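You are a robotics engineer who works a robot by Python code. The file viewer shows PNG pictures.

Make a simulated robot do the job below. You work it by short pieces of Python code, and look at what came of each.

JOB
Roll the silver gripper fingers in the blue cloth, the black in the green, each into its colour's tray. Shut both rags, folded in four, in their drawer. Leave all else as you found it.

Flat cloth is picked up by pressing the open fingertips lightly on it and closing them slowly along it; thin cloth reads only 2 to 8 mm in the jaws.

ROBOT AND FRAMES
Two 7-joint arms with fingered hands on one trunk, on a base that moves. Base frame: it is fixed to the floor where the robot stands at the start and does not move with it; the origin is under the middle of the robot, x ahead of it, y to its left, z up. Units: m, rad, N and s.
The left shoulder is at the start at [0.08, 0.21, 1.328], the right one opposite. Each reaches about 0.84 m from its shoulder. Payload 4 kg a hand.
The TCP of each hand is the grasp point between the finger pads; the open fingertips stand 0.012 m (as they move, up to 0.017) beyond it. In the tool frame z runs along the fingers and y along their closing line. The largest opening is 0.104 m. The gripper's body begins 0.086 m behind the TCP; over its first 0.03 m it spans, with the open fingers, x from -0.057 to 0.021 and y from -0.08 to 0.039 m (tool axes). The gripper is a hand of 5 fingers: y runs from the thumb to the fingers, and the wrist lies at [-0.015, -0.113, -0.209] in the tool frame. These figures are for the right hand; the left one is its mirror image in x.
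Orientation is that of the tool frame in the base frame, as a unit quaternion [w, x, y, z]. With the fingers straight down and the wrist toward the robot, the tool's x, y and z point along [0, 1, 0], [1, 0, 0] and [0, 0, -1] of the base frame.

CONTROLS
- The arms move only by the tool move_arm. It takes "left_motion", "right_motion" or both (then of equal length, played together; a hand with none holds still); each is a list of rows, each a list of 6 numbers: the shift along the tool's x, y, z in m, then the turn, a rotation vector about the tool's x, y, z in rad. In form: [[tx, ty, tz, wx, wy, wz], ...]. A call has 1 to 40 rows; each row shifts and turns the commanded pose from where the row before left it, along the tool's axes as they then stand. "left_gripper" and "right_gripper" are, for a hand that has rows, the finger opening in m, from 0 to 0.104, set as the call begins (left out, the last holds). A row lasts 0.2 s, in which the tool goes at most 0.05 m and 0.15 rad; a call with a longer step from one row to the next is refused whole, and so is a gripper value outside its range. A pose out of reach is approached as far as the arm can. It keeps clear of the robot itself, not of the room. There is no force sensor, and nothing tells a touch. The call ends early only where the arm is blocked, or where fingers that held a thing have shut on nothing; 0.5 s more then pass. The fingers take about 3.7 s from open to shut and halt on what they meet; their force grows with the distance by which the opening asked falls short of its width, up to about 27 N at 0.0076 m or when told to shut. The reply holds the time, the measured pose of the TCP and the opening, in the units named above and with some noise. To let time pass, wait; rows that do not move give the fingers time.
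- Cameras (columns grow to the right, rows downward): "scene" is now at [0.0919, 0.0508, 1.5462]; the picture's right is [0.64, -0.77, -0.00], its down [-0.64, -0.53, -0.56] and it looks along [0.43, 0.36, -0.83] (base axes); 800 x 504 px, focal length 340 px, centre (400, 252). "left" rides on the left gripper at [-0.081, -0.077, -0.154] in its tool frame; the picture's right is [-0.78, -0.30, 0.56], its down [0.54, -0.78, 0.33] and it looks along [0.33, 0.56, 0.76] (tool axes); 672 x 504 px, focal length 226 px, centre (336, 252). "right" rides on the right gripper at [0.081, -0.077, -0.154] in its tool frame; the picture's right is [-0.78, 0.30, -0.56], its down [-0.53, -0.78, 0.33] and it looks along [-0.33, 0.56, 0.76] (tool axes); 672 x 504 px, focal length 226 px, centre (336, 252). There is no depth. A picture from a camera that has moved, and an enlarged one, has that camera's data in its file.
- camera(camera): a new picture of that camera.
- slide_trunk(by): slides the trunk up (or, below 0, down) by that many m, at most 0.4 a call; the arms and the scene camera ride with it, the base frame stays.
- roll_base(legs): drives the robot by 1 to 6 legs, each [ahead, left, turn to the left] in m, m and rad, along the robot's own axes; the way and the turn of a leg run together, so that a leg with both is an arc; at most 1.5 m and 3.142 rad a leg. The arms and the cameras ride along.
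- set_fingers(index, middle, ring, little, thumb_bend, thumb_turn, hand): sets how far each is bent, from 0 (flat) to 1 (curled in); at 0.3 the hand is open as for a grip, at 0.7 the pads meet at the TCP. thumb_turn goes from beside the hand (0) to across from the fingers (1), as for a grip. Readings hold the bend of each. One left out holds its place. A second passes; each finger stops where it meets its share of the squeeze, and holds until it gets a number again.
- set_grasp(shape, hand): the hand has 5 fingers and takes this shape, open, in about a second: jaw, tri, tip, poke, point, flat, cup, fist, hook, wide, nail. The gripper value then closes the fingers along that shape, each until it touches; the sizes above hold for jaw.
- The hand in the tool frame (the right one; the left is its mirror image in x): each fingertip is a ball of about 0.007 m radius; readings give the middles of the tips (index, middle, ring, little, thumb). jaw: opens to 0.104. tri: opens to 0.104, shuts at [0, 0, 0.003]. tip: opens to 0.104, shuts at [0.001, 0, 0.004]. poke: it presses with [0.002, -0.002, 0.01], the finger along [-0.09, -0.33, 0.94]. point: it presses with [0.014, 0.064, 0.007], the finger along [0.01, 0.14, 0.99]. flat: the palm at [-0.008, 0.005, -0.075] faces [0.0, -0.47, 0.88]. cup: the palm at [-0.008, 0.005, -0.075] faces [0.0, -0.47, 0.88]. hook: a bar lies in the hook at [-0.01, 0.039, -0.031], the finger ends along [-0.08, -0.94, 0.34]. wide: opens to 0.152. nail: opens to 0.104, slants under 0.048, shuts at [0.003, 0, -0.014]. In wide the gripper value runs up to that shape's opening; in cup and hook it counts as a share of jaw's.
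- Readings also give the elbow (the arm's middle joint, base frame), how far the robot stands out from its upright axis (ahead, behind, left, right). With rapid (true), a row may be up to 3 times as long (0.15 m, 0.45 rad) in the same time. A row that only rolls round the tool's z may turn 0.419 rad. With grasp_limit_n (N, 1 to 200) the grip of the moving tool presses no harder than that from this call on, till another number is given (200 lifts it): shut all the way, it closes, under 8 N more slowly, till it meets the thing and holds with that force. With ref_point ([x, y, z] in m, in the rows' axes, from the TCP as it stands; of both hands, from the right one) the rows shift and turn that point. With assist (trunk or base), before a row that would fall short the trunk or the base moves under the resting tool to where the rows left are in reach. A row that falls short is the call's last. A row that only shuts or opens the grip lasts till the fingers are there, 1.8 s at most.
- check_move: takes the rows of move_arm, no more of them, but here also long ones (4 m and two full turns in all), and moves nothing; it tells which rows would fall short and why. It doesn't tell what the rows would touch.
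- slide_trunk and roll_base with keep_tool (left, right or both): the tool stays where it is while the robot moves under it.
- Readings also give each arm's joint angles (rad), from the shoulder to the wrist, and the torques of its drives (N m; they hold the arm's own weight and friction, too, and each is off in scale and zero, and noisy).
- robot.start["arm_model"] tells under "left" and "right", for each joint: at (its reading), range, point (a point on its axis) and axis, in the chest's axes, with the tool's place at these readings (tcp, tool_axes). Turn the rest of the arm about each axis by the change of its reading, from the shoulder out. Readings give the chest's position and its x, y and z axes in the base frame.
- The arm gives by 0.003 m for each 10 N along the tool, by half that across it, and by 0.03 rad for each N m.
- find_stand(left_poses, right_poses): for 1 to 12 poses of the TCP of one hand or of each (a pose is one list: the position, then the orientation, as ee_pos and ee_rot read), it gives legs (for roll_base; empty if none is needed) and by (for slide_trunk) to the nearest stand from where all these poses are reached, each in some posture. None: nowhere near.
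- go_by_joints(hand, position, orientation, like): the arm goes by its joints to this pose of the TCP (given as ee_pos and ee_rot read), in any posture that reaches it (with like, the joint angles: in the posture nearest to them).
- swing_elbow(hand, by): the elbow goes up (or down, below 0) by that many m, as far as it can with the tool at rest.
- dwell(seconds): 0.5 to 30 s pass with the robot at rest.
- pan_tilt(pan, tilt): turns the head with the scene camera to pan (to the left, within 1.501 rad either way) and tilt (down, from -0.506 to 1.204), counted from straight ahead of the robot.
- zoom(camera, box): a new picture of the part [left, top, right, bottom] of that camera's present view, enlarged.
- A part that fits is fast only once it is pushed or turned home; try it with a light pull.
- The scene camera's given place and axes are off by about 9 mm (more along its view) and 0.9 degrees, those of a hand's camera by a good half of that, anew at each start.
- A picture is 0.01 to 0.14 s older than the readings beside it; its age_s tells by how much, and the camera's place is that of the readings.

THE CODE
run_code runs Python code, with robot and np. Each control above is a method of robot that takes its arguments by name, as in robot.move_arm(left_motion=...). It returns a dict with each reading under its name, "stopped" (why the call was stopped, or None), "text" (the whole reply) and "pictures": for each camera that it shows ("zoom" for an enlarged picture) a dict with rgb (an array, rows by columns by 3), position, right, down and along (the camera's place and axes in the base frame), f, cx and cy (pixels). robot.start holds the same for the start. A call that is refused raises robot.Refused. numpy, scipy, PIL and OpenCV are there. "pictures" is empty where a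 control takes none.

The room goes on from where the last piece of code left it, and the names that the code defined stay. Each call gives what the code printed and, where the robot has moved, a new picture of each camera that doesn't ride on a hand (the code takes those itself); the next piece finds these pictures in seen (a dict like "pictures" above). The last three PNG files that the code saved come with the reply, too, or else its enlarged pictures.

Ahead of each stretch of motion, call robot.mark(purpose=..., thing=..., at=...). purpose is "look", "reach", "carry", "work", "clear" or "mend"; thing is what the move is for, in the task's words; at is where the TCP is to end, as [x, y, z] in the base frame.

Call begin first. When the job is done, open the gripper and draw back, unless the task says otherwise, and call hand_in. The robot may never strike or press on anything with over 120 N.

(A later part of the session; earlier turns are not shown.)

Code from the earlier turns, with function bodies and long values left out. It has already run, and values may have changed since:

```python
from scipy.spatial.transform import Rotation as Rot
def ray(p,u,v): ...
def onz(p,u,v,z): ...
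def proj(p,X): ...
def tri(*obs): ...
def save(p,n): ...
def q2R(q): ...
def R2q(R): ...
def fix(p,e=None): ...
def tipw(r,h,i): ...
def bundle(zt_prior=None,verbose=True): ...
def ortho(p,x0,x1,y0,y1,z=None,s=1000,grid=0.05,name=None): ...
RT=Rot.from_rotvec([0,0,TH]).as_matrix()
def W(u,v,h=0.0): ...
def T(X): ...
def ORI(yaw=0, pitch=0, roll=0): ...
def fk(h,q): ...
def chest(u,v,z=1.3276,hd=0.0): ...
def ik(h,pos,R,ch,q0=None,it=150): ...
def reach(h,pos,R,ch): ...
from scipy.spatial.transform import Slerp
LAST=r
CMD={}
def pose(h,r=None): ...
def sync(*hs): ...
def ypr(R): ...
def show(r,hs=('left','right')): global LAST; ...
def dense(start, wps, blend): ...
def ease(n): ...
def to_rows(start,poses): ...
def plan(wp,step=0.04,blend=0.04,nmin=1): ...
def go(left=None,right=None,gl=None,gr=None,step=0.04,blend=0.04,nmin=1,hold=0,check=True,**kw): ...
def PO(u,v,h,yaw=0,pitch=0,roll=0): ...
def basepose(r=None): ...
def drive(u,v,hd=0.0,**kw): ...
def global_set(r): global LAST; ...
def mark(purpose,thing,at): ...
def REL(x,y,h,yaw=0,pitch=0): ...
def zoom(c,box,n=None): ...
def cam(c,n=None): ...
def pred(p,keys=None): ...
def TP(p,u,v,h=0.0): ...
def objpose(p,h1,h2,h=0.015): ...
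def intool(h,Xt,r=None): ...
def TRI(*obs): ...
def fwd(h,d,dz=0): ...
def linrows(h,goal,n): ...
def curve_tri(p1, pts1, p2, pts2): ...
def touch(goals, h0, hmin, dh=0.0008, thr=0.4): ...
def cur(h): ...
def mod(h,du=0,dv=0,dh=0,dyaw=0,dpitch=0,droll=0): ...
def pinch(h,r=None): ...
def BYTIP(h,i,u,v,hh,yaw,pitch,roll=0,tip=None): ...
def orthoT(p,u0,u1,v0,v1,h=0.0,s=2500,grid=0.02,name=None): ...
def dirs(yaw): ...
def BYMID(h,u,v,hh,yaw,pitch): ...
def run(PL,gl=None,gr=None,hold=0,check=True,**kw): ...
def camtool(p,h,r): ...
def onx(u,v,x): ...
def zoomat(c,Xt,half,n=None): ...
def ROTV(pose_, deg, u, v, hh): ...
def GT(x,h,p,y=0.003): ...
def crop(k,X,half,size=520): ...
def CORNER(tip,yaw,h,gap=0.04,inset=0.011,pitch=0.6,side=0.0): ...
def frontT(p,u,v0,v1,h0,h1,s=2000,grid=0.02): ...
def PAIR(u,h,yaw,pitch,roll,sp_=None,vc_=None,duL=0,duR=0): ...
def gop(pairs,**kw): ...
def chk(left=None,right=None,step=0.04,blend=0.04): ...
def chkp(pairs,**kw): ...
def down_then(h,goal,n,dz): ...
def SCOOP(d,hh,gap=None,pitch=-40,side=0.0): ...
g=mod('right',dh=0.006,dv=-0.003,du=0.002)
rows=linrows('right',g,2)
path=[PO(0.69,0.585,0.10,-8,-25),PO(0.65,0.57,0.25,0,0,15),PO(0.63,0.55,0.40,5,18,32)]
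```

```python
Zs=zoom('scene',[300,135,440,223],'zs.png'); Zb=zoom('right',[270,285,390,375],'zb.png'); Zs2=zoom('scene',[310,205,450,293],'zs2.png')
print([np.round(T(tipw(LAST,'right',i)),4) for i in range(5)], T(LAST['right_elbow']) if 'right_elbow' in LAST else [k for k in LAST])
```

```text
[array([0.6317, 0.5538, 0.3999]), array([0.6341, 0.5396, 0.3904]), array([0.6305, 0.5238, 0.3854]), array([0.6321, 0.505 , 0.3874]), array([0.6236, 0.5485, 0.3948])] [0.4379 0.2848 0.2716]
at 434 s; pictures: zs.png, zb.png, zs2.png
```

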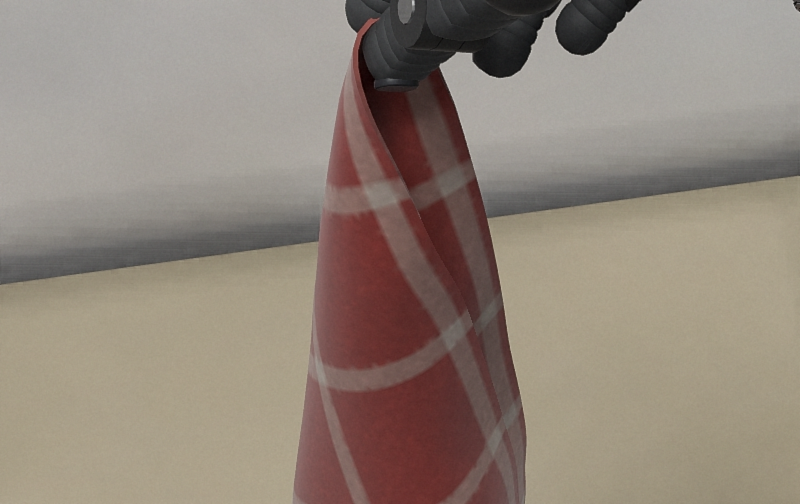

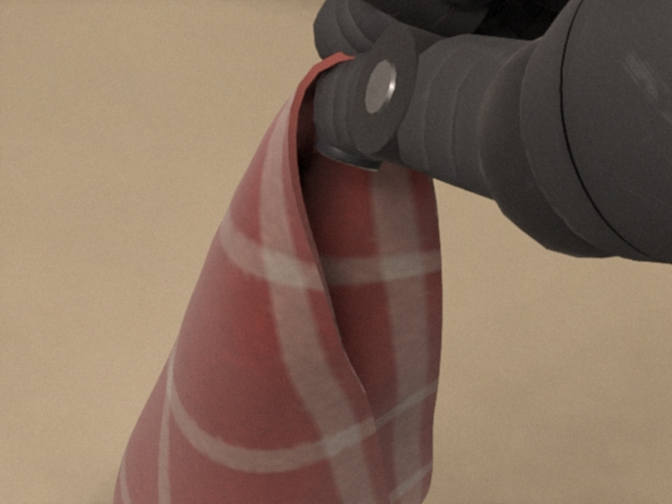

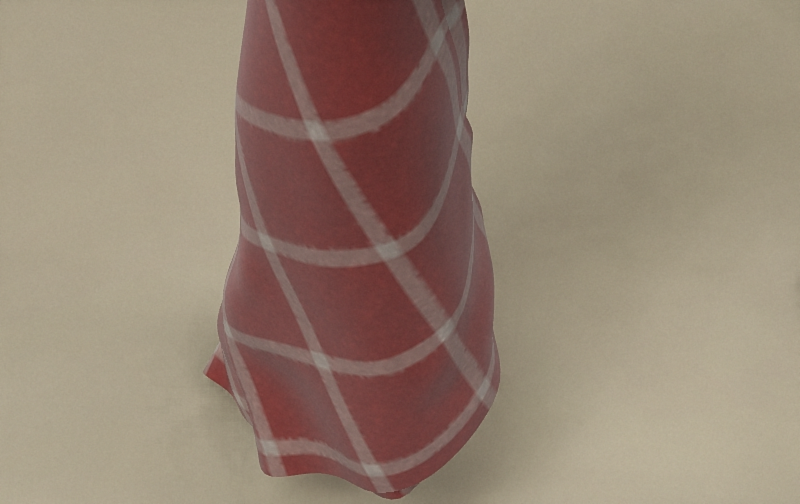

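```python
for n,a,b in [('P1',(381,195),(292,268)),('P1 edge',(405,187),(322,278)),('P2',(455,335),(345,438)),('P2 edge',(470,320),(374,425)),('R1',(452,182),(405,268)),('R1 edge',(470,168),(440,261)),('R2',(490,312),(415,402)),('R2 edge',(501,297),(436,386)),('(2,1)',(318,368),(175,400))]:
    print(n,TRI((Zs,*a),(Zb,*b)))
Za=zoom('left',[340,0,580,180])
print('col2',TRI((Zs2,380,470),(Za,453,208)),'col3',TRI((Zs2,268,447),(Za,340,327)),'S',TRI((Zs2,204,373),(Za,297,415)),TRI((Zs2,204,373),(Za,208,448)))
print(TRI((Zs2,268,447),(Za,453,208)),TRI((Zs2,322,362),(Za,362,118)))
```

```text
P1 (array([0.6151, 0.5565, 0.3606]), [[5.9, 1.1], [-8.0, -5.2]])
P1 edge (array([0.6121, 0.5512, 0.365 ]), [[4.8, 0.7], [-6.7, -4.0]])
P2 (array([0.6117, 0.5418, 0.3132]), [[3.4, 0.1], [-4.8, -2.4]])
P2 edge (array([0.6143, 0.5373, 0.3152]), [[3.6, -0.0], [-5.1, -2.4]])
R1 (array([0.6227, 0.5387, 0.3551]), [[4.4, 0.2], [-6.2, -3.0]])
R1 edge (array([0.6238, 0.5337, 0.3577]), [[5.3, -0.0], [-7.7, -3.3]])
R2 (array([0.624 , 0.5304, 0.307 ]), [[4.0, -0.2], [-5.6, -2.4]])
R2 edge (array([0.627 , 0.527 , 0.3089]), [[3.5, -0.2], [-4.9, -2.0]])
(2,1) (array([0.6161, 0.5762, 0.3023]), [[10.6, 2.1], [-12.6, -8.7]])
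col2 (array([0.5747, 0.5649, 0.0927]), [[-0.3, -0.5], [0.5, 0.1]]) col3 (array([0.5995, 0.6019, 0.0769]), [[-0.2, -0.1], [0.1, -0.0]]) S (array([0.6286, 0.6211, 0.0542]), [[8.4, 43.7], [-32.9, -14.4]]) (array([0.6704, 0.6243, 0.0173]), [[-0.2, -0.1], [0.1, -0.0]])
(array([0.5644, 0.6002, 0.125 ]), [[4.2, 22.7], [-23.4, -7.4]]) (array([0.5938, 0.5789, 0.1396]), [[-1.1, -2.7], [2.9, 0.5]])
at 434 s; pictures: 841_zoom.png
```

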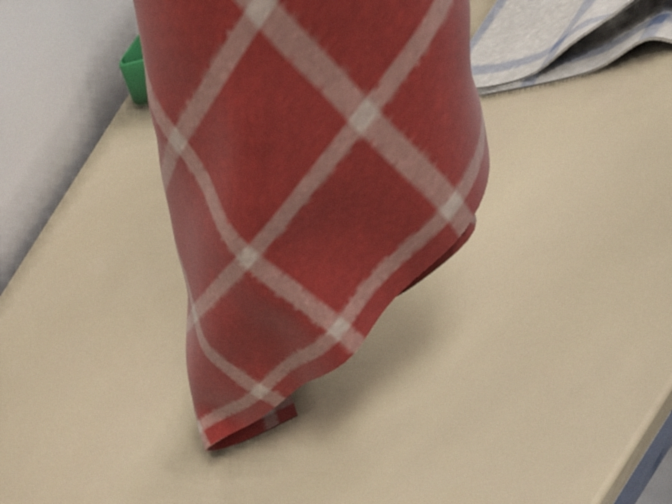

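```python
mark('carry','red rag',W(0.62,0.55,0.405))
for g in [(120,28,-10),(120,30,-20),(130,30,-20),(110,25,0),(120,22,5)]:
    print(g,chk(right=[PO(0.625,0.55,0.405,60,24,12),PO(0.62,0.55,0.405,*g)],step=0.03))
```

```text
(120, 28, -10) (True, 25, '')
(120, 30, -20) (True, 26, '')
(130, 30, -20) (True, 28, '')
(110, 25, 0) (True, 23, '')
(120, 22, 5) (True, 25, '')
at 434 s; pictures: scene
```

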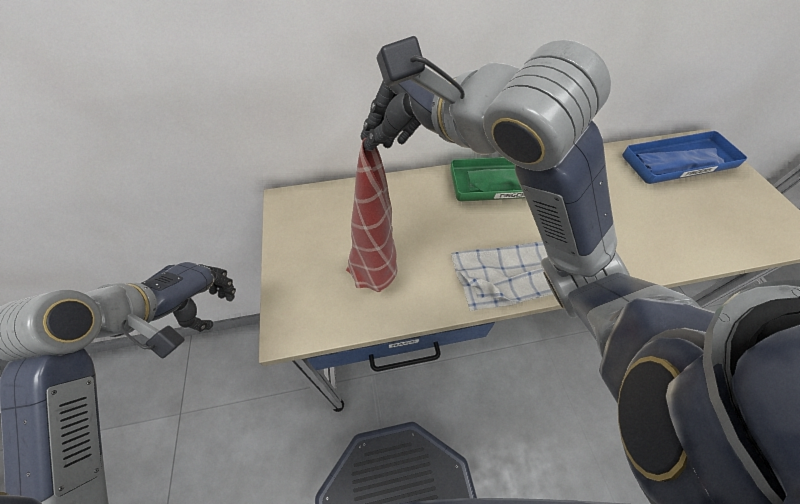

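```python
path=[PO(0.625,0.55,0.405,60,22,16),PO(0.62,0.55,0.402,120,22,2),PO(0.62,0.55,0.378,128,22,0)]
print(chk(right=path,step=0.028,blend=0.02))
r=go(right=path,step=0.028,blend=0.02,hold=3)
print(pinch('right'),LAST['right_joint angles'])
Zs=zoom('scene',[240,130,510,300],'zs.png'); Za=zoom('left',[340,0,580,180],'za.png'); Zb=cam('right','zb.png')
```

```text
(True, 28, '')
t440.3 right [0.6201 0.5486 0.3783] [127.7  22.3   0. ] err mm [ 0.1 -1.4  0.3] deg 0.4 gap 0.0 tq [-0.65, 14.0, 3.95, 2.08, 1.07, 0.32, -0.1]
[0.0109 0.0145] [0.375, 1.382, -0.96, 1.025, 2.171, -1.908, -1.306]
at 442 s; pictures: scene, zs.png, za.png, zb.png
```

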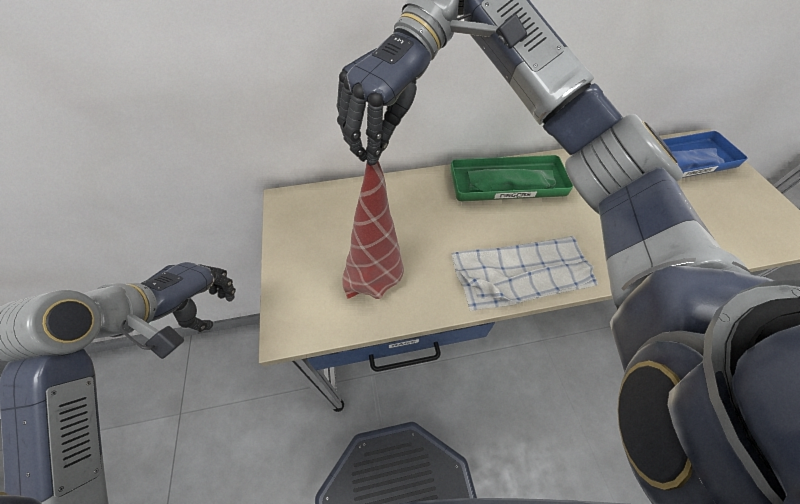

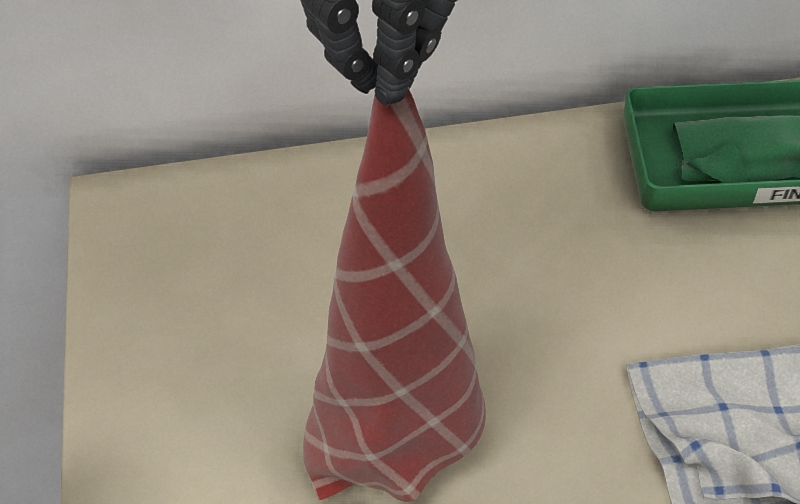

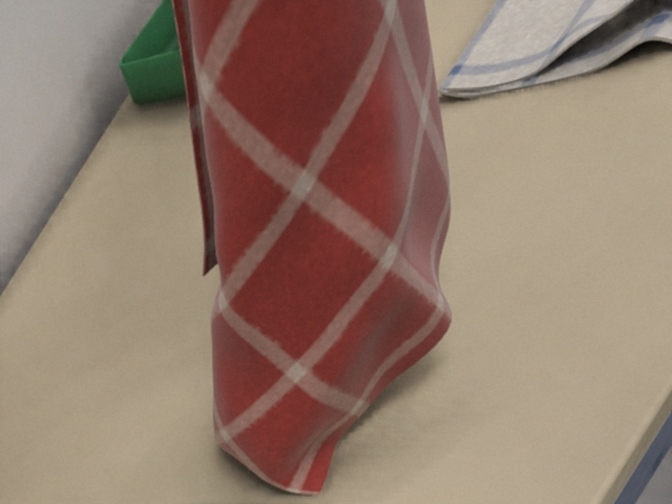

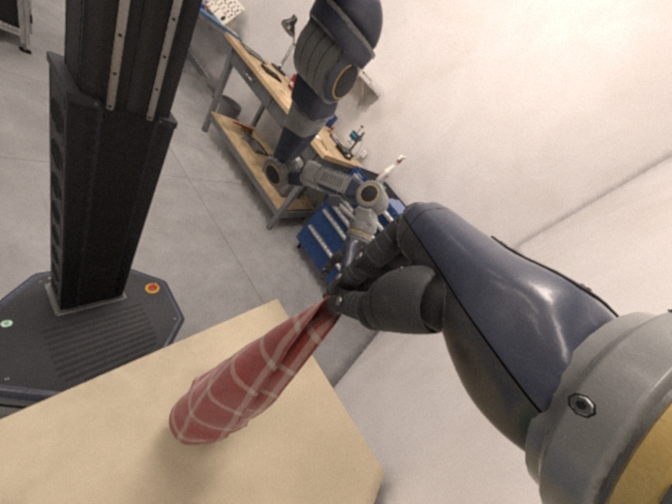

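```python
Zb=zoom('right',[150,290,370,455],'zb.png'); Za=zoom('left',[350,20,470,110],'za.png'); Zb2=zoom('right',[165,370,285,460],'zb2.png')
```

```text
at 442 s; pictures: zb.png, za.png, zb2.png
```

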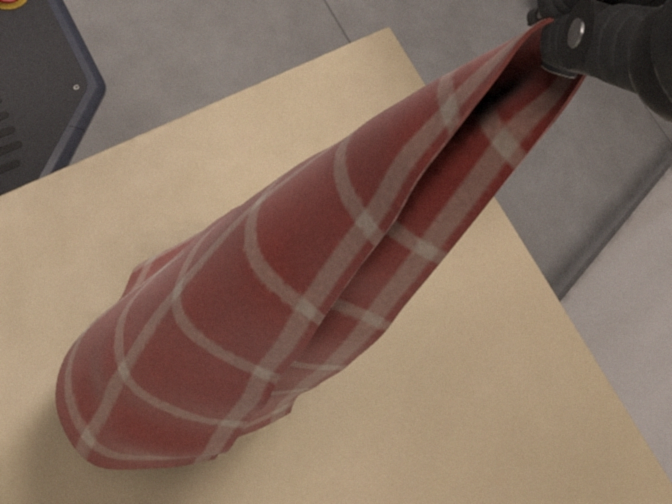

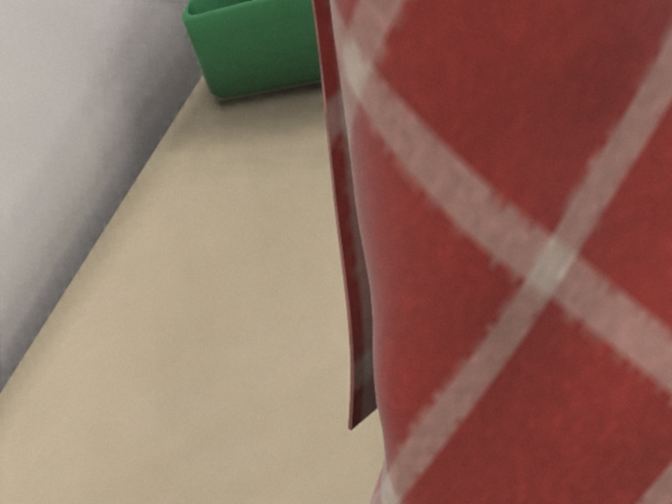

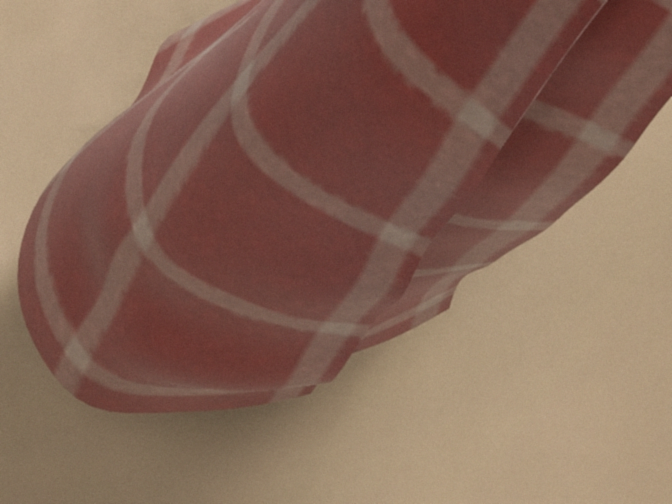

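```python
print('R',TRI((Zb2,448,310),(Za,350,430)))
print('P?',TRI((Zb2,315,393),(Za,350,430)))
print('R5',TRI((Zb2,462,272),(Za,330,143)),TRI((Zb2,545,228),(Za,330,143)))
def rayat(p,x,y,hs):
    return [np.round(TP(p,x,y,h),4) for h in hs]
print('P tip ray',rayat(Zb2,315,393,[0.08,0.09,0.10]))
print('R tip ray',rayat(Zb2,448,310,[0.08,0.09,0.10]))
print('R5 ray',rayat(Zb2,470,268,[0.13,0.14]),'R4',rayat(Zb2,548,228,[0.18,0.19]),'R3',rayat(Zb2,625,155,[0.23,0.24]))
print('R5 line ray',rayat(Zb2,415,275,[0.12,0.13]),'R4 line',rayat(Zb2,455,220,[0.17,0.18]))
print('left cam at',T(np.array(fix(Za)['position'])))
Zs=zoom('scene',[310,220,430,310],'zs.png')
```

```text
R (array([0.6834, 0.5725, 0.0818]), [[-3.2, -1.3], [-3.8, 0.6]])
P? (array([0.6881, 0.5515, 0.0653]), [[40.6, 12.0], [43.3, -10.8]])
R5 (array([0.6744, 0.5571, 0.1368]), [[7.6, 2.3], [9.3, -2.5]]) (array([0.6726, 0.5693, 0.1447]), [[-21.3, -7.3], [-27.3, 5.5]])
P tip ray [array([0.6775, 0.5398, 0.08  ]), array([0.6764, 0.5364, 0.09  ]), array([0.6752, 0.533 , 0.1   ])]
R tip ray [array([0.6844, 0.5739, 0.08  ]), array([0.6831, 0.5696, 0.09  ]), array([0.6818, 0.5654, 0.1   ])]
R5 ray [array([0.6742, 0.5608, 0.13  ]), array([0.673 , 0.5563, 0.14  ])] R4 [array([0.673 , 0.5557, 0.18  ]), array([0.6716, 0.5506, 0.19  ])] R3 [array([0.666 , 0.5494, 0.23  ]), array([0.6647, 0.5437, 0.24  ])]
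R5 line ray [array([0.668, 0.554, 0.12 ]), array([0.667 , 0.5498, 0.13  ])] R4 line [array([0.6599, 0.5446, 0.17  ]), array([0.659 , 0.5401, 0.18  ])]
left cam at [0.4539 0.8145 0.2969]
at 442 s; pictures: zs.png
```

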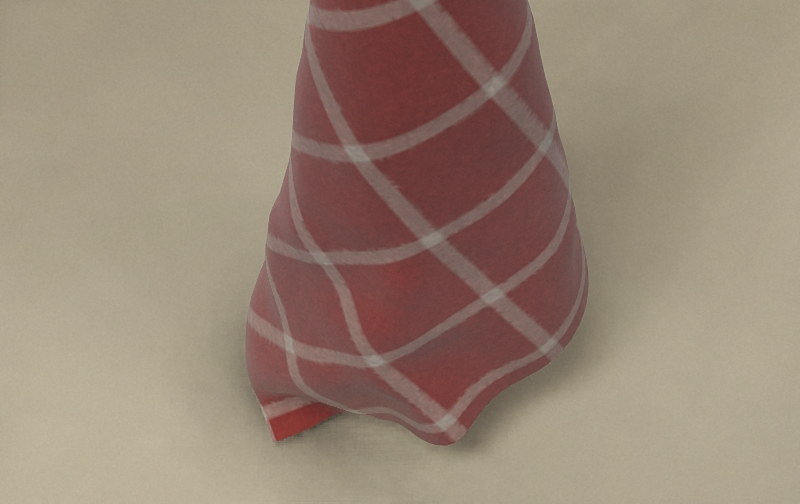

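```python
G=np.array([0.675,0.556,0.095]); RL=ORI(-18,0,-80)
def RG(back,G_=None):
    g=G if G_ is None else G_; return (W(*g)-RL[:,2]*back,RL)
mark('reach','red rag',RG(0)[0])
path=[PO(0.70,0.75,0.135,-22,0,-55),RG(0.05)]
print(chk(left=path))
r=go(left=path,gl=0.03,step=0.035,blend=0.05)
print([np.round(T(tipw(LAST,'left',i)),4) for i in range(5)])
Za=zoomat('left',(0.675,0.565,0.10),110,'za.png'); Zb2=zoomat('right',(0.675,0.565,0.10),56,'zb2.png')
```

```text
(True, 14, '')
t445.2 left [0.6907 0.6015 0.1036] [-17.3  -0.7 -79.7] err mm [ 0.5 -1.3 -0.1] deg 0.3 gap 0.0308 tq [0.18, 9.02, 1.51, 5.53, 1.01, -0.3, 0.01]
[array([0.7098, 0.5899, 0.1096]), array([0.7117, 0.5926, 0.0922]), array([0.7129, 0.5983, 0.0764]), array([0.7206, 0.6125, 0.0637]), array([0.6683, 0.6058, 0.1031])]
at 445 s; pictures: scene, za.png, zb2.png
```

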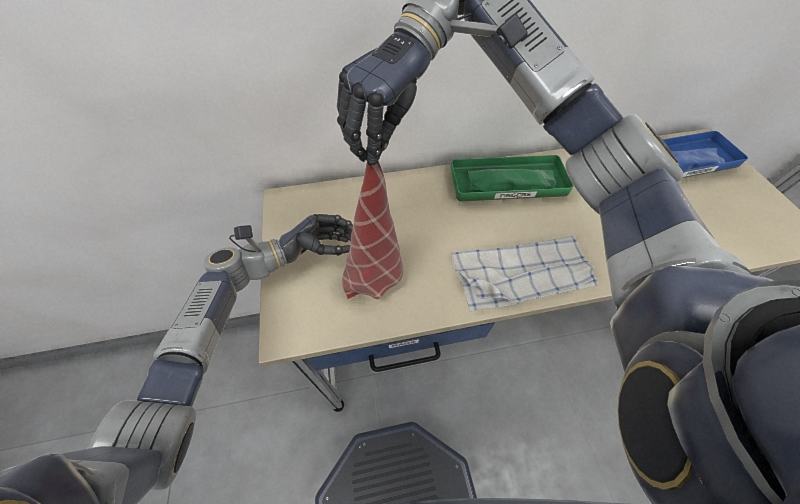

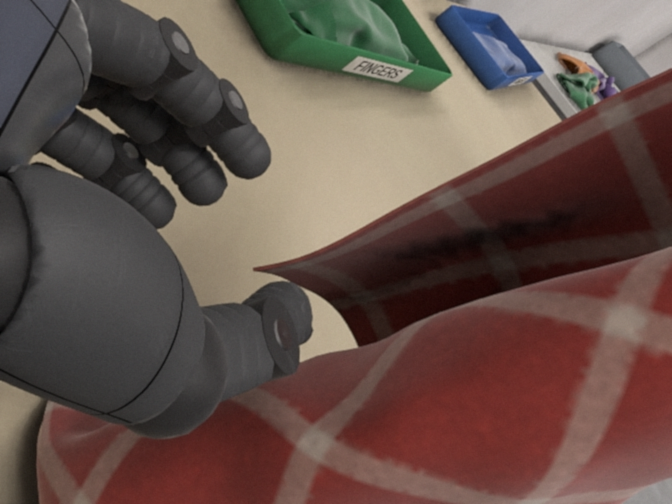

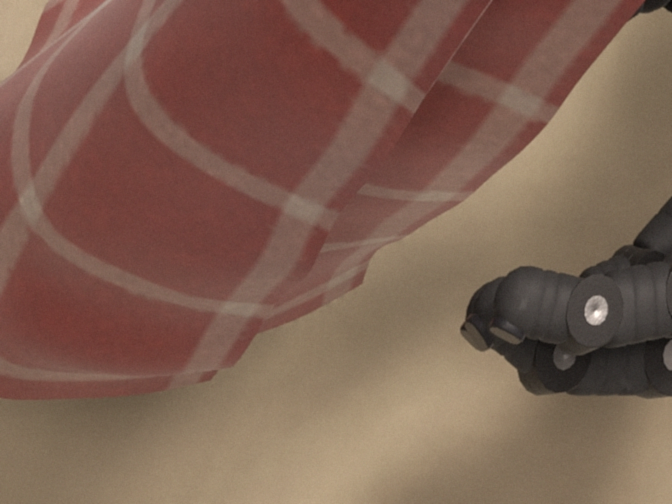

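```python
tip=TRI((Za,254,269),(Zb2,362,284)); e5=TRI((Za,447,185),(Zb2,402,237)); print(tip,e5)
print('e4',TRI((Za,603,100),(Zb2,473,195)))
for px in [(330,302),(300,318),(270,329)]:
    for pa in [(320,295),(345,322),(357,345)]: print(px,pa,TRI((Za,*pa),(Zb2,*px)))
```

```text
(array([0.6853, 0.5761, 0.0776]), [[-1.0, -2.3], [-1.6, -2.9]]) (array([0.6756, 0.5604, 0.1402]), [[-1.0, -2.0], [-1.5, -2.7]])
e4 (array([0.6727, 0.5541, 0.1865]), [[-1.6, -2.8], [-2.4, -3.8]])
(330, 302) (320, 295) (array([0.6751, 0.5641, 0.0874]), [[-10.2, -22.8], [-15.1, -30.5]])
(330, 302) (345, 322) (array([0.6696, 0.5634, 0.0906]), [[-17.5, -39.3], [-23.0, -53.1]])
(330, 302) (357, 345) (array([0.6659, 0.564 , 0.0911]), [[-22.9, -51.9], [-27.4, -69.9]])
(300, 318) (320, 295) (array([0.6745, 0.5585, 0.0838]), [[-8.9, -19.8], [-13.4, -27.6]])
(300, 318) (345, 322) (array([0.6688, 0.5578, 0.0871]), [[-16.3, -36.3], [-21.7, -51.0]])
(300, 318) (357, 345) (array([0.6649, 0.5584, 0.0876]), [[-21.7, -48.8], [-26.3, -68.5]])
(270, 329) (320, 295) (array([0.6733, 0.5533, 0.0804]), [[-7.2, -15.8], [-10.9, -22.8]])
(270, 329) (345, 322) (array([0.6675, 0.5526, 0.0838]), [[-14.7, -32.2], [-19.6, -46.9]])
(270, 329) (357, 345) (array([0.6636, 0.5532, 0.0842]), [[-20.1, -44.6], [-24.4, -64.9]])
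at 445 s; pictures: none, as the robot has not moved
```

```python
t0=tip[0]; e=(e5[0]-t0); e/=np.linalg.norm(e)
def rayplane(p,x,y,X0,n):
    a=TP(p,x,y,0.0); b=TP(p,x,y,0.05); d=b-a; return a+d*((X0-a)@n)/(d@n)
B_=[rayplane(Za,*pa,t0,e) for pa in [(290,279),(320,295),(345,322),(357,345)]]
for b in B_: print(np.round(b,4),np.round(np.linalg.norm(b-t0),4),np.round(np.degrees(np.arctan2(*(b-t0)[[1,0]])),1))
```

```text
[0.6778 0.5489 0.0696] 0.0293 -105.5
[0.6684 0.525  0.0622] 0.0559 -108.3
[0.6551 0.5094 0.0562] 0.0763 -114.4
[0.6454 0.507  0.0541] 0.0832 -120.0
at 445 s; pictures: none, as the robot has not moved
```

```python
G=np.array([0.6797,0.5602,0.0885])
mark('reach','red rag',RG(0)[0])
r=go(left=[RG(0.02),RG(0.003)],step=0.012,blend=0.01)
r=run({'left':linrows('left',RG(0.003),1)},gl=0.0,hold=6,grasp_limit_n=16)
print(pinch('left'),LAST['left_bend'])
Za=zoomat('left',(0.68,0.56,0.09),80,'za.png'); Zb2=zoomat('right',(0.675,0.565,0.10),56,'zb2.png')
```

```text
t446.8 left [0.6809 0.562  0.0891] [-17.6  -0.3 -79.8] err mm [ 0.2 -1.   0.1] deg 0.3 gap 0.0308 tq [-0.16, 8.91, 1.6, 5.75, 0.95, -0.35, -0.04]
t450.3 left [0.681  0.5621 0.0893] [-17.3  -0.7 -79.7] err mm [ 0.4 -0.9  0.3] deg 0.3 gap 0.0 tq [-0.14, 9.09, 1.66, 5.37, 0.91, -0.35, -0.05]
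[0.0148 0.0125] [0.71, 0.71, 0.72, 0.72, 0.7, 1.0]
at 450 s; pictures: scene, za.png, zb2.png
```

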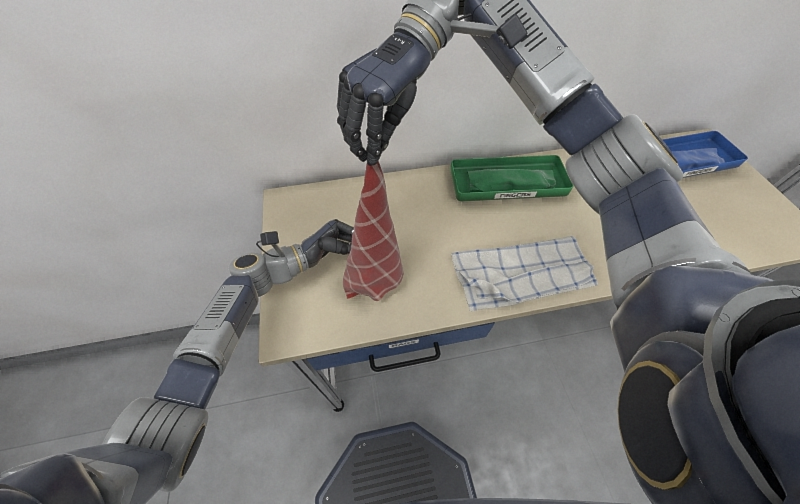

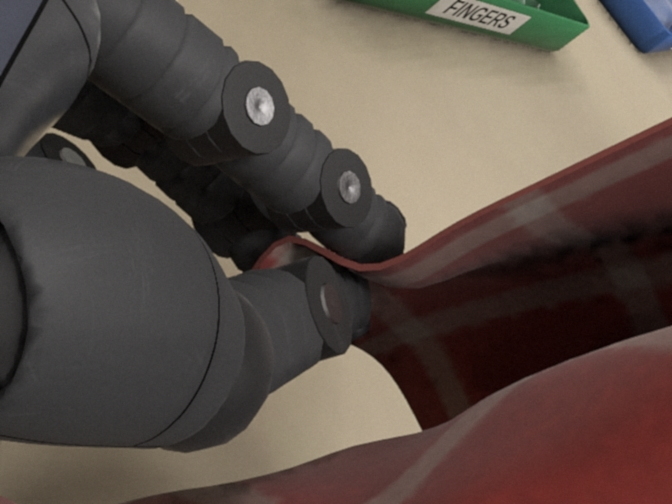

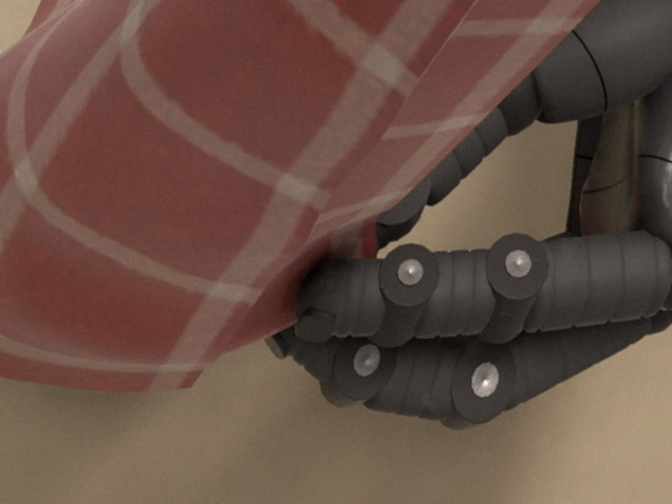

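```python
mark('carry','red rag',W(0.62,0.74,0.36))
pR0,RR0=CMD['right']; pL0,RL0=CMD['left']; d0=T(pL0)-T(pR0); L0_=np.linalg.norm(d0); d0/=L0_; d1=np.array([0,1.,0])
om=np.arccos(d0@d1); pR1,RR1=PO(0.62,0.458,0.36,128,18,0); RL1=ORI(-18,8,-25)
sR=Slerp([0,1],Rot.from_matrix([RR0,RR1])); sL=Slerp([0,1],Rot.from_matrix([RL0,RL1]))
n=18; rowsL=[]; rowsR=[]
for t in ease(n):
    d=(np.sin((1-t)*om)*d0+np.sin(t*om)*d1)/np.sin(om); Lg=L0_+(0.280-L0_)*min(1,t*4)
    pr=pR0+(pR1-pR0)*t; rowsR.append((pr,sR(t).as_matrix())); rowsL.append((pr+RT@d*Lg,sL(t).as_matrix()))
r=run({'left':rowsL,'right':rowsR},hold=2)
for h in ('left','right'): print(pinch(h),LAST[h+'_joint angles'])
Za=cam('left','za.png'); Zb=cam('right','zb.png')
```

```text
t454.5 left [0.6193 0.7361 0.36  ] [-17.8   7.9 -25.1] err mm [-0.7 -1.9  0. ] deg 0.2 gap 0.0 tq [0.54, 8.68, 3.52, 0.66, -0.26, 0.97, -0.1]
t454.5 right [0.6205 0.4566 0.3597] [128.2  18.3  -0.3] err mm [ 0.5 -1.4 -0.3] deg 0.5 gap 0.0 tq [0.47, 13.84, 3.93, 1.01, 0.73, -0.24, -0.05]
[0.0115 0.0097] [0.916, 1.004, -0.84, 2.037, 1.201, -1.534, 0.602]
[0.0109 0.0145] [0.607, 1.466, -1.171, 1.047, 2.292, -1.963, -1.494]
at 455 s; pictures: scene, za.png, zb.png
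```

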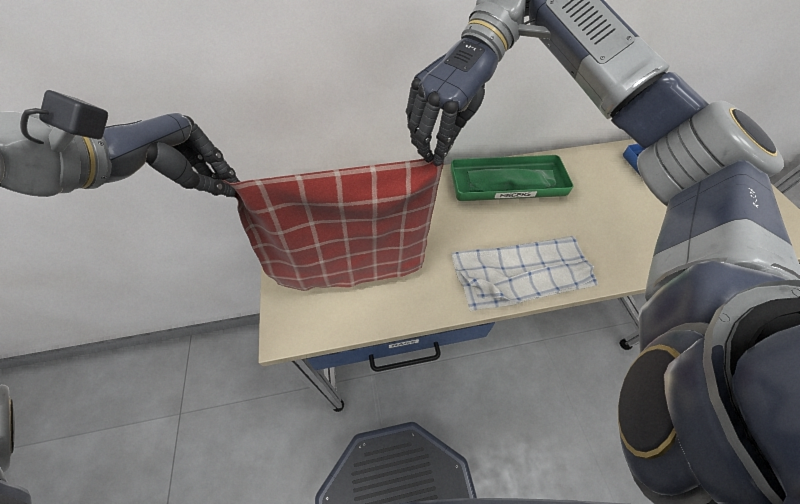

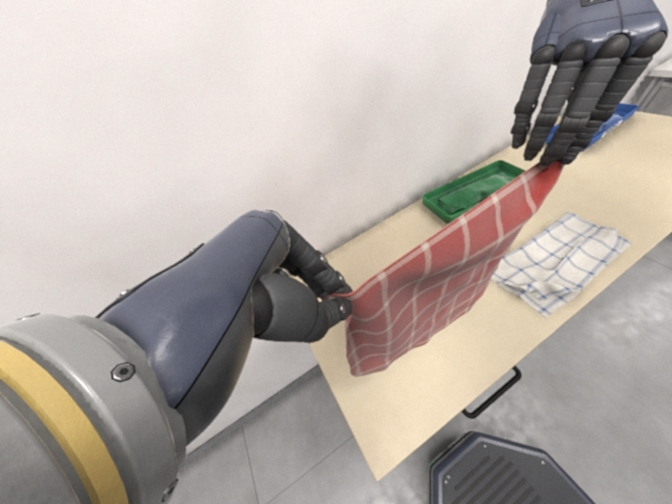

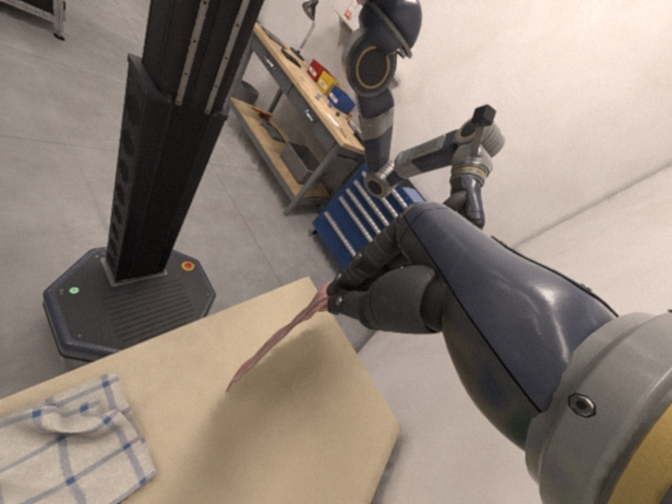

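```python
Zc=zoomat('left',(0.62,0.73,0.355),56,'zc.png'); Zd=zoomat('scene',(0.62,0.46,0.355),34,'zd.png'); Ze=zoomat('scene',(0.62,0.73,0.355),34,'ze.png')
def RP(u,h,yl=-18,pl=4,rl=-25,yr=128,pr=12,rr=0,vc_=0.598,s=0.1385,duL=0,duR=0):
    return PO(u+duL,vc_+s,h,yl,pl,rl),PO(u+duR,vc_-s,h,yr,pr,rr)
P_=[RP(0.49,0.325,-28,0,-25,pr=18),RP(0.49,0.26,-28,0,-25,pr=14),RP(0.59,0.18,-20,0,-25,pr=10),RP(0.715,0.15,-18,0,-25,pr=10)]
print(chkp(P_,step=0.022,blend=0.035))
```

```text
(True, 22, '')
at 457 s; pictures: scene, zc.png, zd.png, ze.png
```

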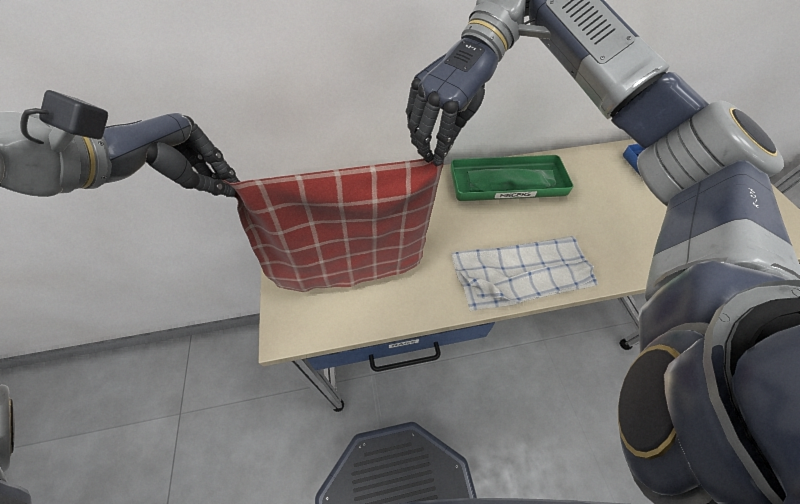

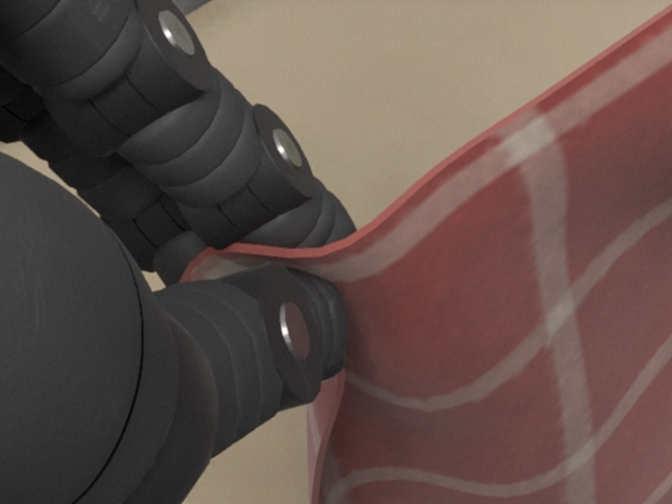

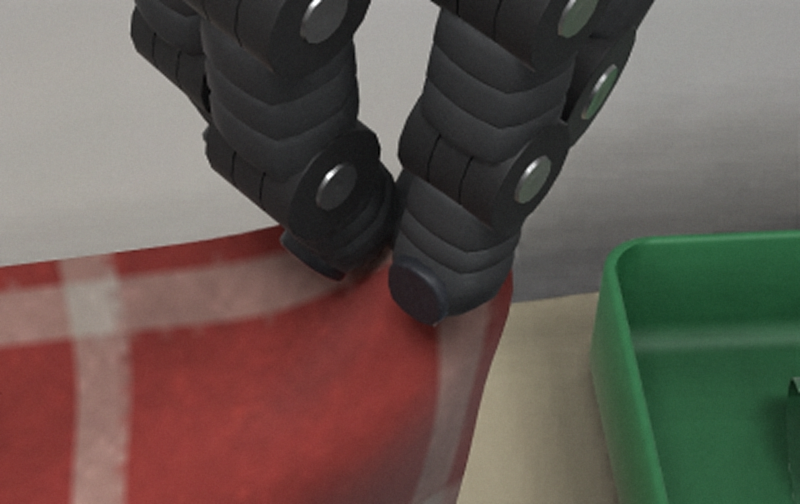

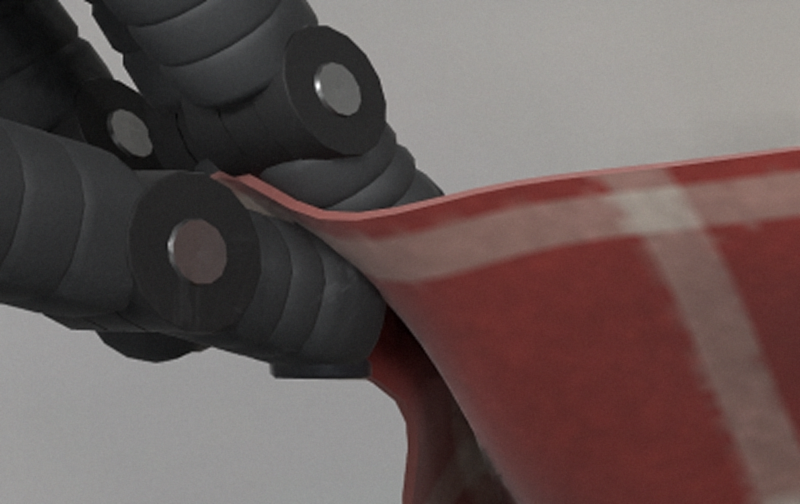

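```python
mark('work','red rag',W(0.55,0.598,0.02))
P_=[RP(0.485,0.33,-28,0,-25,pr=18),RP(0.485,0.255,-28,0,-25,pr=14),RP(0.59,0.18,-20,0,-25,pr=10),RP(0.715,0.15,-18,0,-25,pr=10)]
r=gop(P_,step=0.022,blend=0.035)
for h in ('left','right'): print(pinch(h),LAST[h+'_joint angles'])
Zs=zoomat('scene',(0.6,0.6,0.05),130,'zs.png'); Za=cam('left','za.png'); Zb=cam('right','zb.png')
```

```text
t462.7 left [0.7146 0.7355 0.1502] [-18.1   0.  -24.9] err mm [-0.4 -1.   0.2] deg 0.2 gap 0.0 tq [-0.02, 10.4, 3.89, 4.18, 0.38, 0.74, -0.05]
t462.7 right [0.7148 0.4592 0.1491] [128.2  10.   -0.2] err mm [-0.2 -0.3 -0.9] deg 0.3 gap 0.0 tq [0.06, 16.62, 1.46, 1.61, 0.62, -0.61, -0.06]
[0.0113 0.0101] [0.799, 0.738, -1.051, 1.456, 1.037, -1.159, 0.093]
[0.0109 0.0145] [0.204, 1.3, -1.311, 0.269, 1.927, -1.847, -2.145]
at 463 s; pictures: scene, zs.png, za.png, zb.png
```

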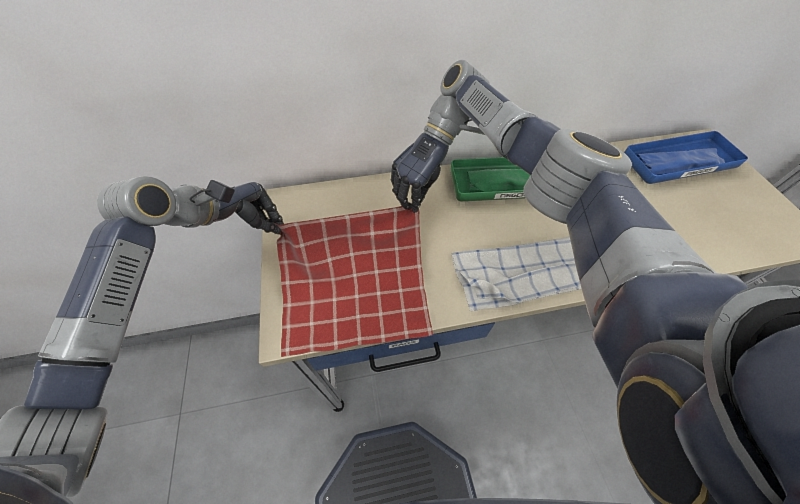

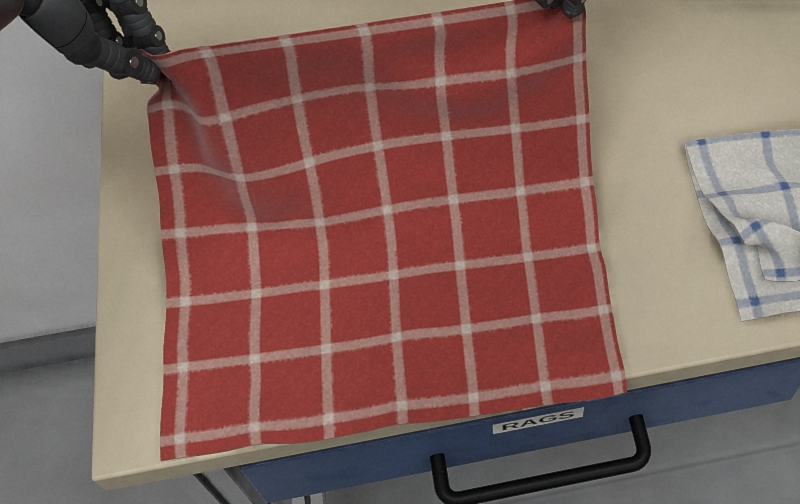

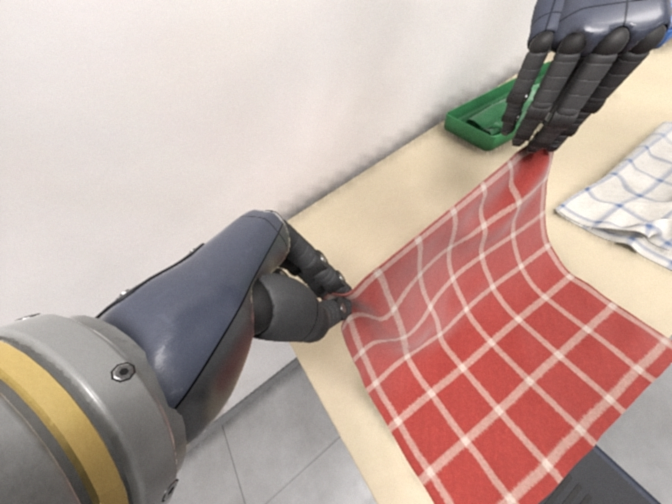

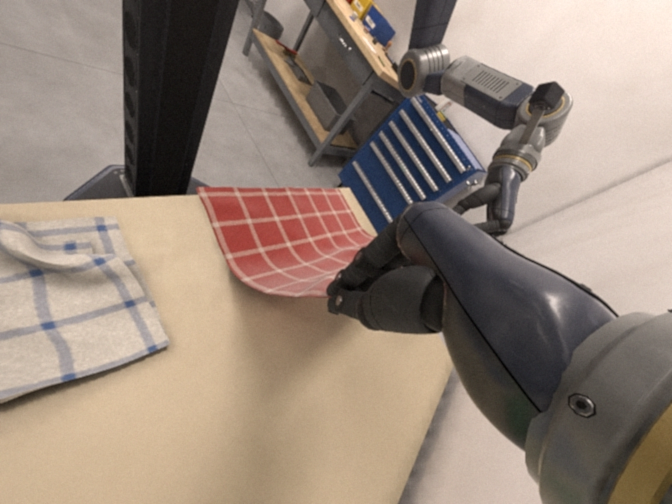

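```python
for px in [(161,461),(627,392),(180,438),(183,368),(184,302),(401,405),(396,338),(392,275),(617,376),(603,309),(592,248)]: print(px,TP(Zs,*px,0.001))
print(TP(Zb,198,187,0.001))
print('top crossings',TRI((Zs,366,31),(Za,456,217)))
for h in ('left','right'): print([np.round(T(tipw(LAST,h,i)),4) for i in range(5)])
P_=[RP(0.738,0.143,-18,0,-25,yr=120,pr=8,rr=-5),RP(0.66,0.13,-22,8,-18,yr=128,pr=0,rr=-12),RP(0.595,0.095,-27,20,-10,yr=134,pr=-8,rr=-18),RP(0.56,0.055,-32,28,-3,yr=138,pr=-14,rr=-22)]
print(chkp(P_,step=0.02,blend=0.015))
```

```text
(161, 461) [0.5056 0.774  0.001 ]
(627, 392) [0.4915 0.4644 0.001 ]
(180, 438) [0.5185 0.7616 0.001 ]
(183, 368) [0.5671 0.7587 0.001 ]
(184, 302) [0.6168 0.7571 0.001 ]
(401, 405) [0.5123 0.6158 0.001 ]
(396, 338) [0.5606 0.6129 0.001 ]
(392, 275) [0.6092 0.6094 0.001 ]
(617, 376) [0.5038 0.4683 0.001 ]
(603, 309) [0.5538 0.466  0.001 ]
(592, 248) [0.6025 0.4625 0.001 ]
[0.4933 0.4662 0.001 ]
top crossings (array([0.7157, 0.5994, 0.1434]), [[-1.1, 4.5], [-0.6, -3.1]])
[array([0.7175, 0.7291, 0.1472]), array([0.718 , 0.742 , 0.1412]), array([0.7225, 0.7594, 0.1377]), array([0.73  , 0.7754, 0.1432]), array([0.7102, 0.7377, 0.1459])]
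[array([0.7096, 0.458 , 0.1454]), array([0.7225, 0.4696, 0.1449]), array([0.7376, 0.4758, 0.1495]), array([0.7484, 0.4862, 0.1611]), array([0.7202, 0.4553, 0.1447])]
(True, 15, '')
at 463 s; pictures: scene
```

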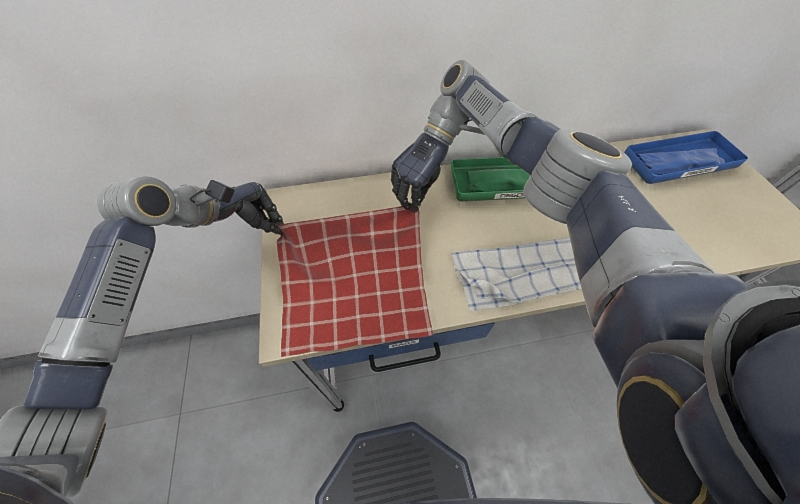

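```python
P_=[RP(0.742,0.143,-18,0,-25,yr=120,pr=8,rr=-5),RP(0.67,0.13,-22,8,-18,yr=128,pr=0,rr=-12,vc_=0.606,duL=0.003,duR=-0.003),RP(0.612,0.095,-27,20,-10,yr=134,pr=-8,rr=-18,vc_=0.613,duL=0.005,duR=-0.005),RP(0.570,0.055,-32,28,-3,yr=138,pr=-14,rr=-22,vc_=0.617,duL=0.006,duR=-0.006)]
r=gop(P_,step=0.018,blend=0.008)
for h in ('left','right'): print(pinch(h),LAST[h+'_joint angles'])
Zs=zoomat('scene',(0.58,0.61,0.02),115,'zs.png'); Za=cam('left','za.png'); Zb=cam('right','zb.png')
```

```text
t467.1 left [0.5755 0.7538 0.0557] [-31.6  27.9  -2.9] err mm [-0.5 -1.7  0.7] deg 0.4 gap 0.0 tq [0.2, -1.15, -1.83, 5.51, 1.14, -0.03, 0.04]
t467.1 right [0.5641 0.4772 0.0545] [137.8 -13.7 -22. ] err mm [ 0.1 -1.3 -0.5] deg 0.3 gap 0.0 tq [-0.57, 7.99, 3.99, 3.63, 0.57, 0.27, -0.08]
[0.0108 0.0116] [1.417, -0.469, -0.658, 1.796, 0.873, -1.307, -1.56]
[0.0108 0.0132] [1.042, 0.932, -1.792, 1.665, 1.391, -1.154, -1.876]
at 468 s; pictures: scene, zs.png, za.png, zb.png
```

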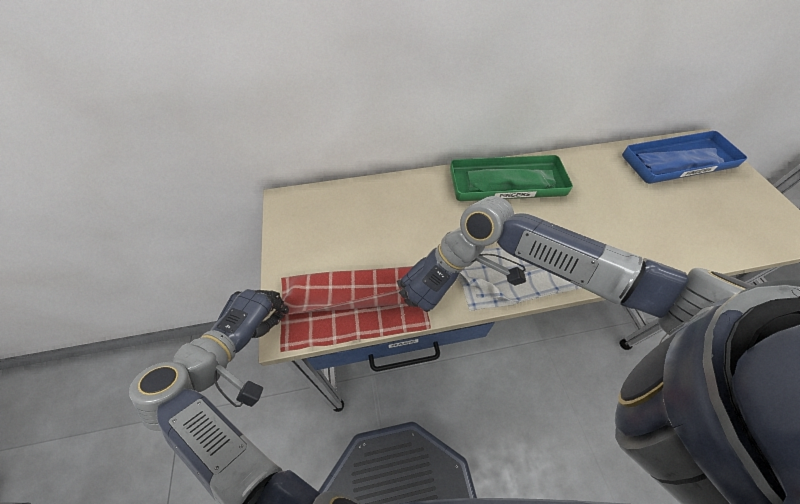

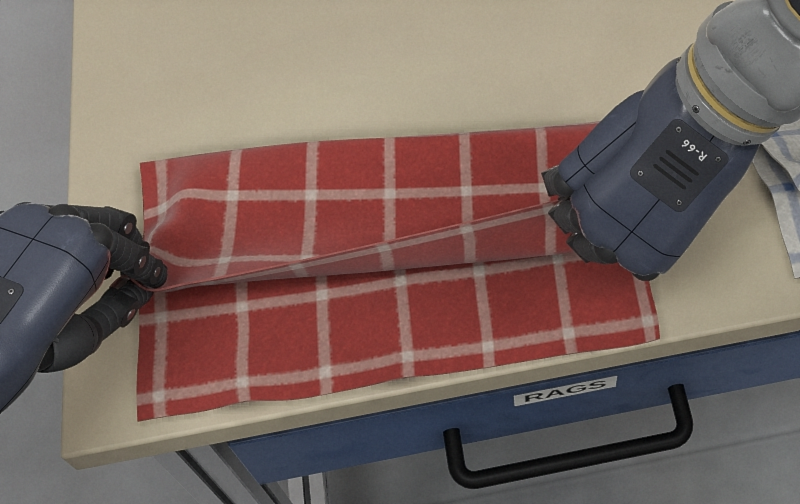

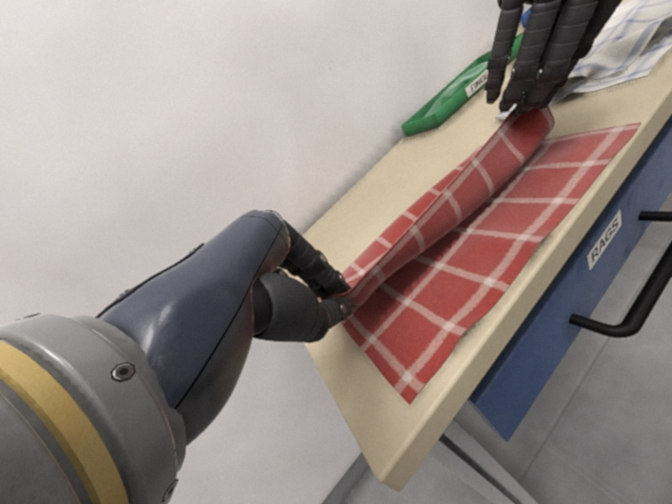

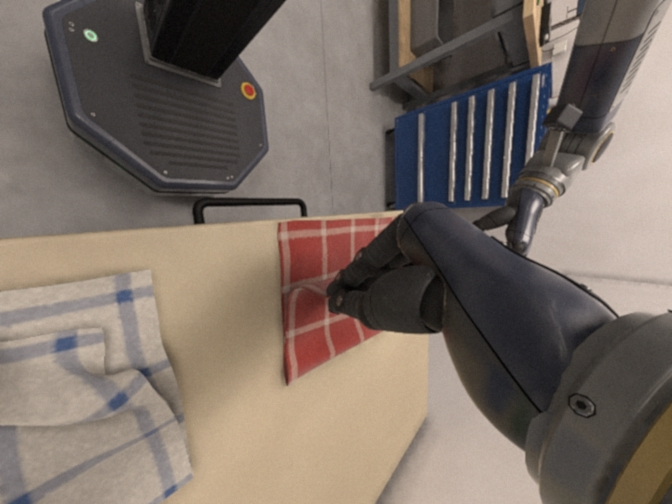

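```python
for n,px in [('fold L',(140,163)),('fold M',(390,138)),('fold R',(590,123)),('r2 c1',(236,197)),('r2 c2',(311,194)),('r2 c3',(391,193)),('r2 c4',(467,192)),('r2 c5',(543,188))]: print(n,TP(Zs,*px,0.006))
for n,px in [('edge L',(137,421)),('edge R',(660,339)),('r6 c0',(160,395)),('r6 c3',(407,357)),('r6 c6',(648,320)),('r5 c3',(402,291))]: print(n,TP(Zs,*px,0.001))
print('fold R',TP(Zb,288,384,0.004),'edge R',TP(Zb,278,222,0.001))
Zd=zoomat('right',(0.58,0.48,0.02),90,'zd.png'); Zc=zoomat('left',(0.58,0.62,0.02),170,'zc.png')
```

```text
fold L [0.6853 0.7705 0.006 ]
fold M [0.6724 0.6075 0.006 ]
fold R [0.658  0.4744 0.006 ]
r2 c1 [0.6479 0.7101 0.006 ]
r2 c2 [0.6407 0.6626 0.006 ]
r2 c3 [0.6314 0.6119 0.006 ]
r2 c4 [0.6226 0.5636 0.006 ]
r2 c5 [0.6159 0.5148 0.006 ]
edge L [0.5148 0.775  0.001 ]
edge R [0.5038 0.4646 0.001 ]
r6 c0 [0.5277 0.7617 0.001 ]
r6 c3 [0.5224 0.6162 0.001 ]
r6 c6 [0.517  0.4688 0.001 ]
r5 c3 [0.565  0.6138 0.001 ]
fold R [0.6588 0.4555 0.004 ] edge R [0.5046 0.4638 0.001 ]
at 468 s; pictures: zd.png, zc.png
```

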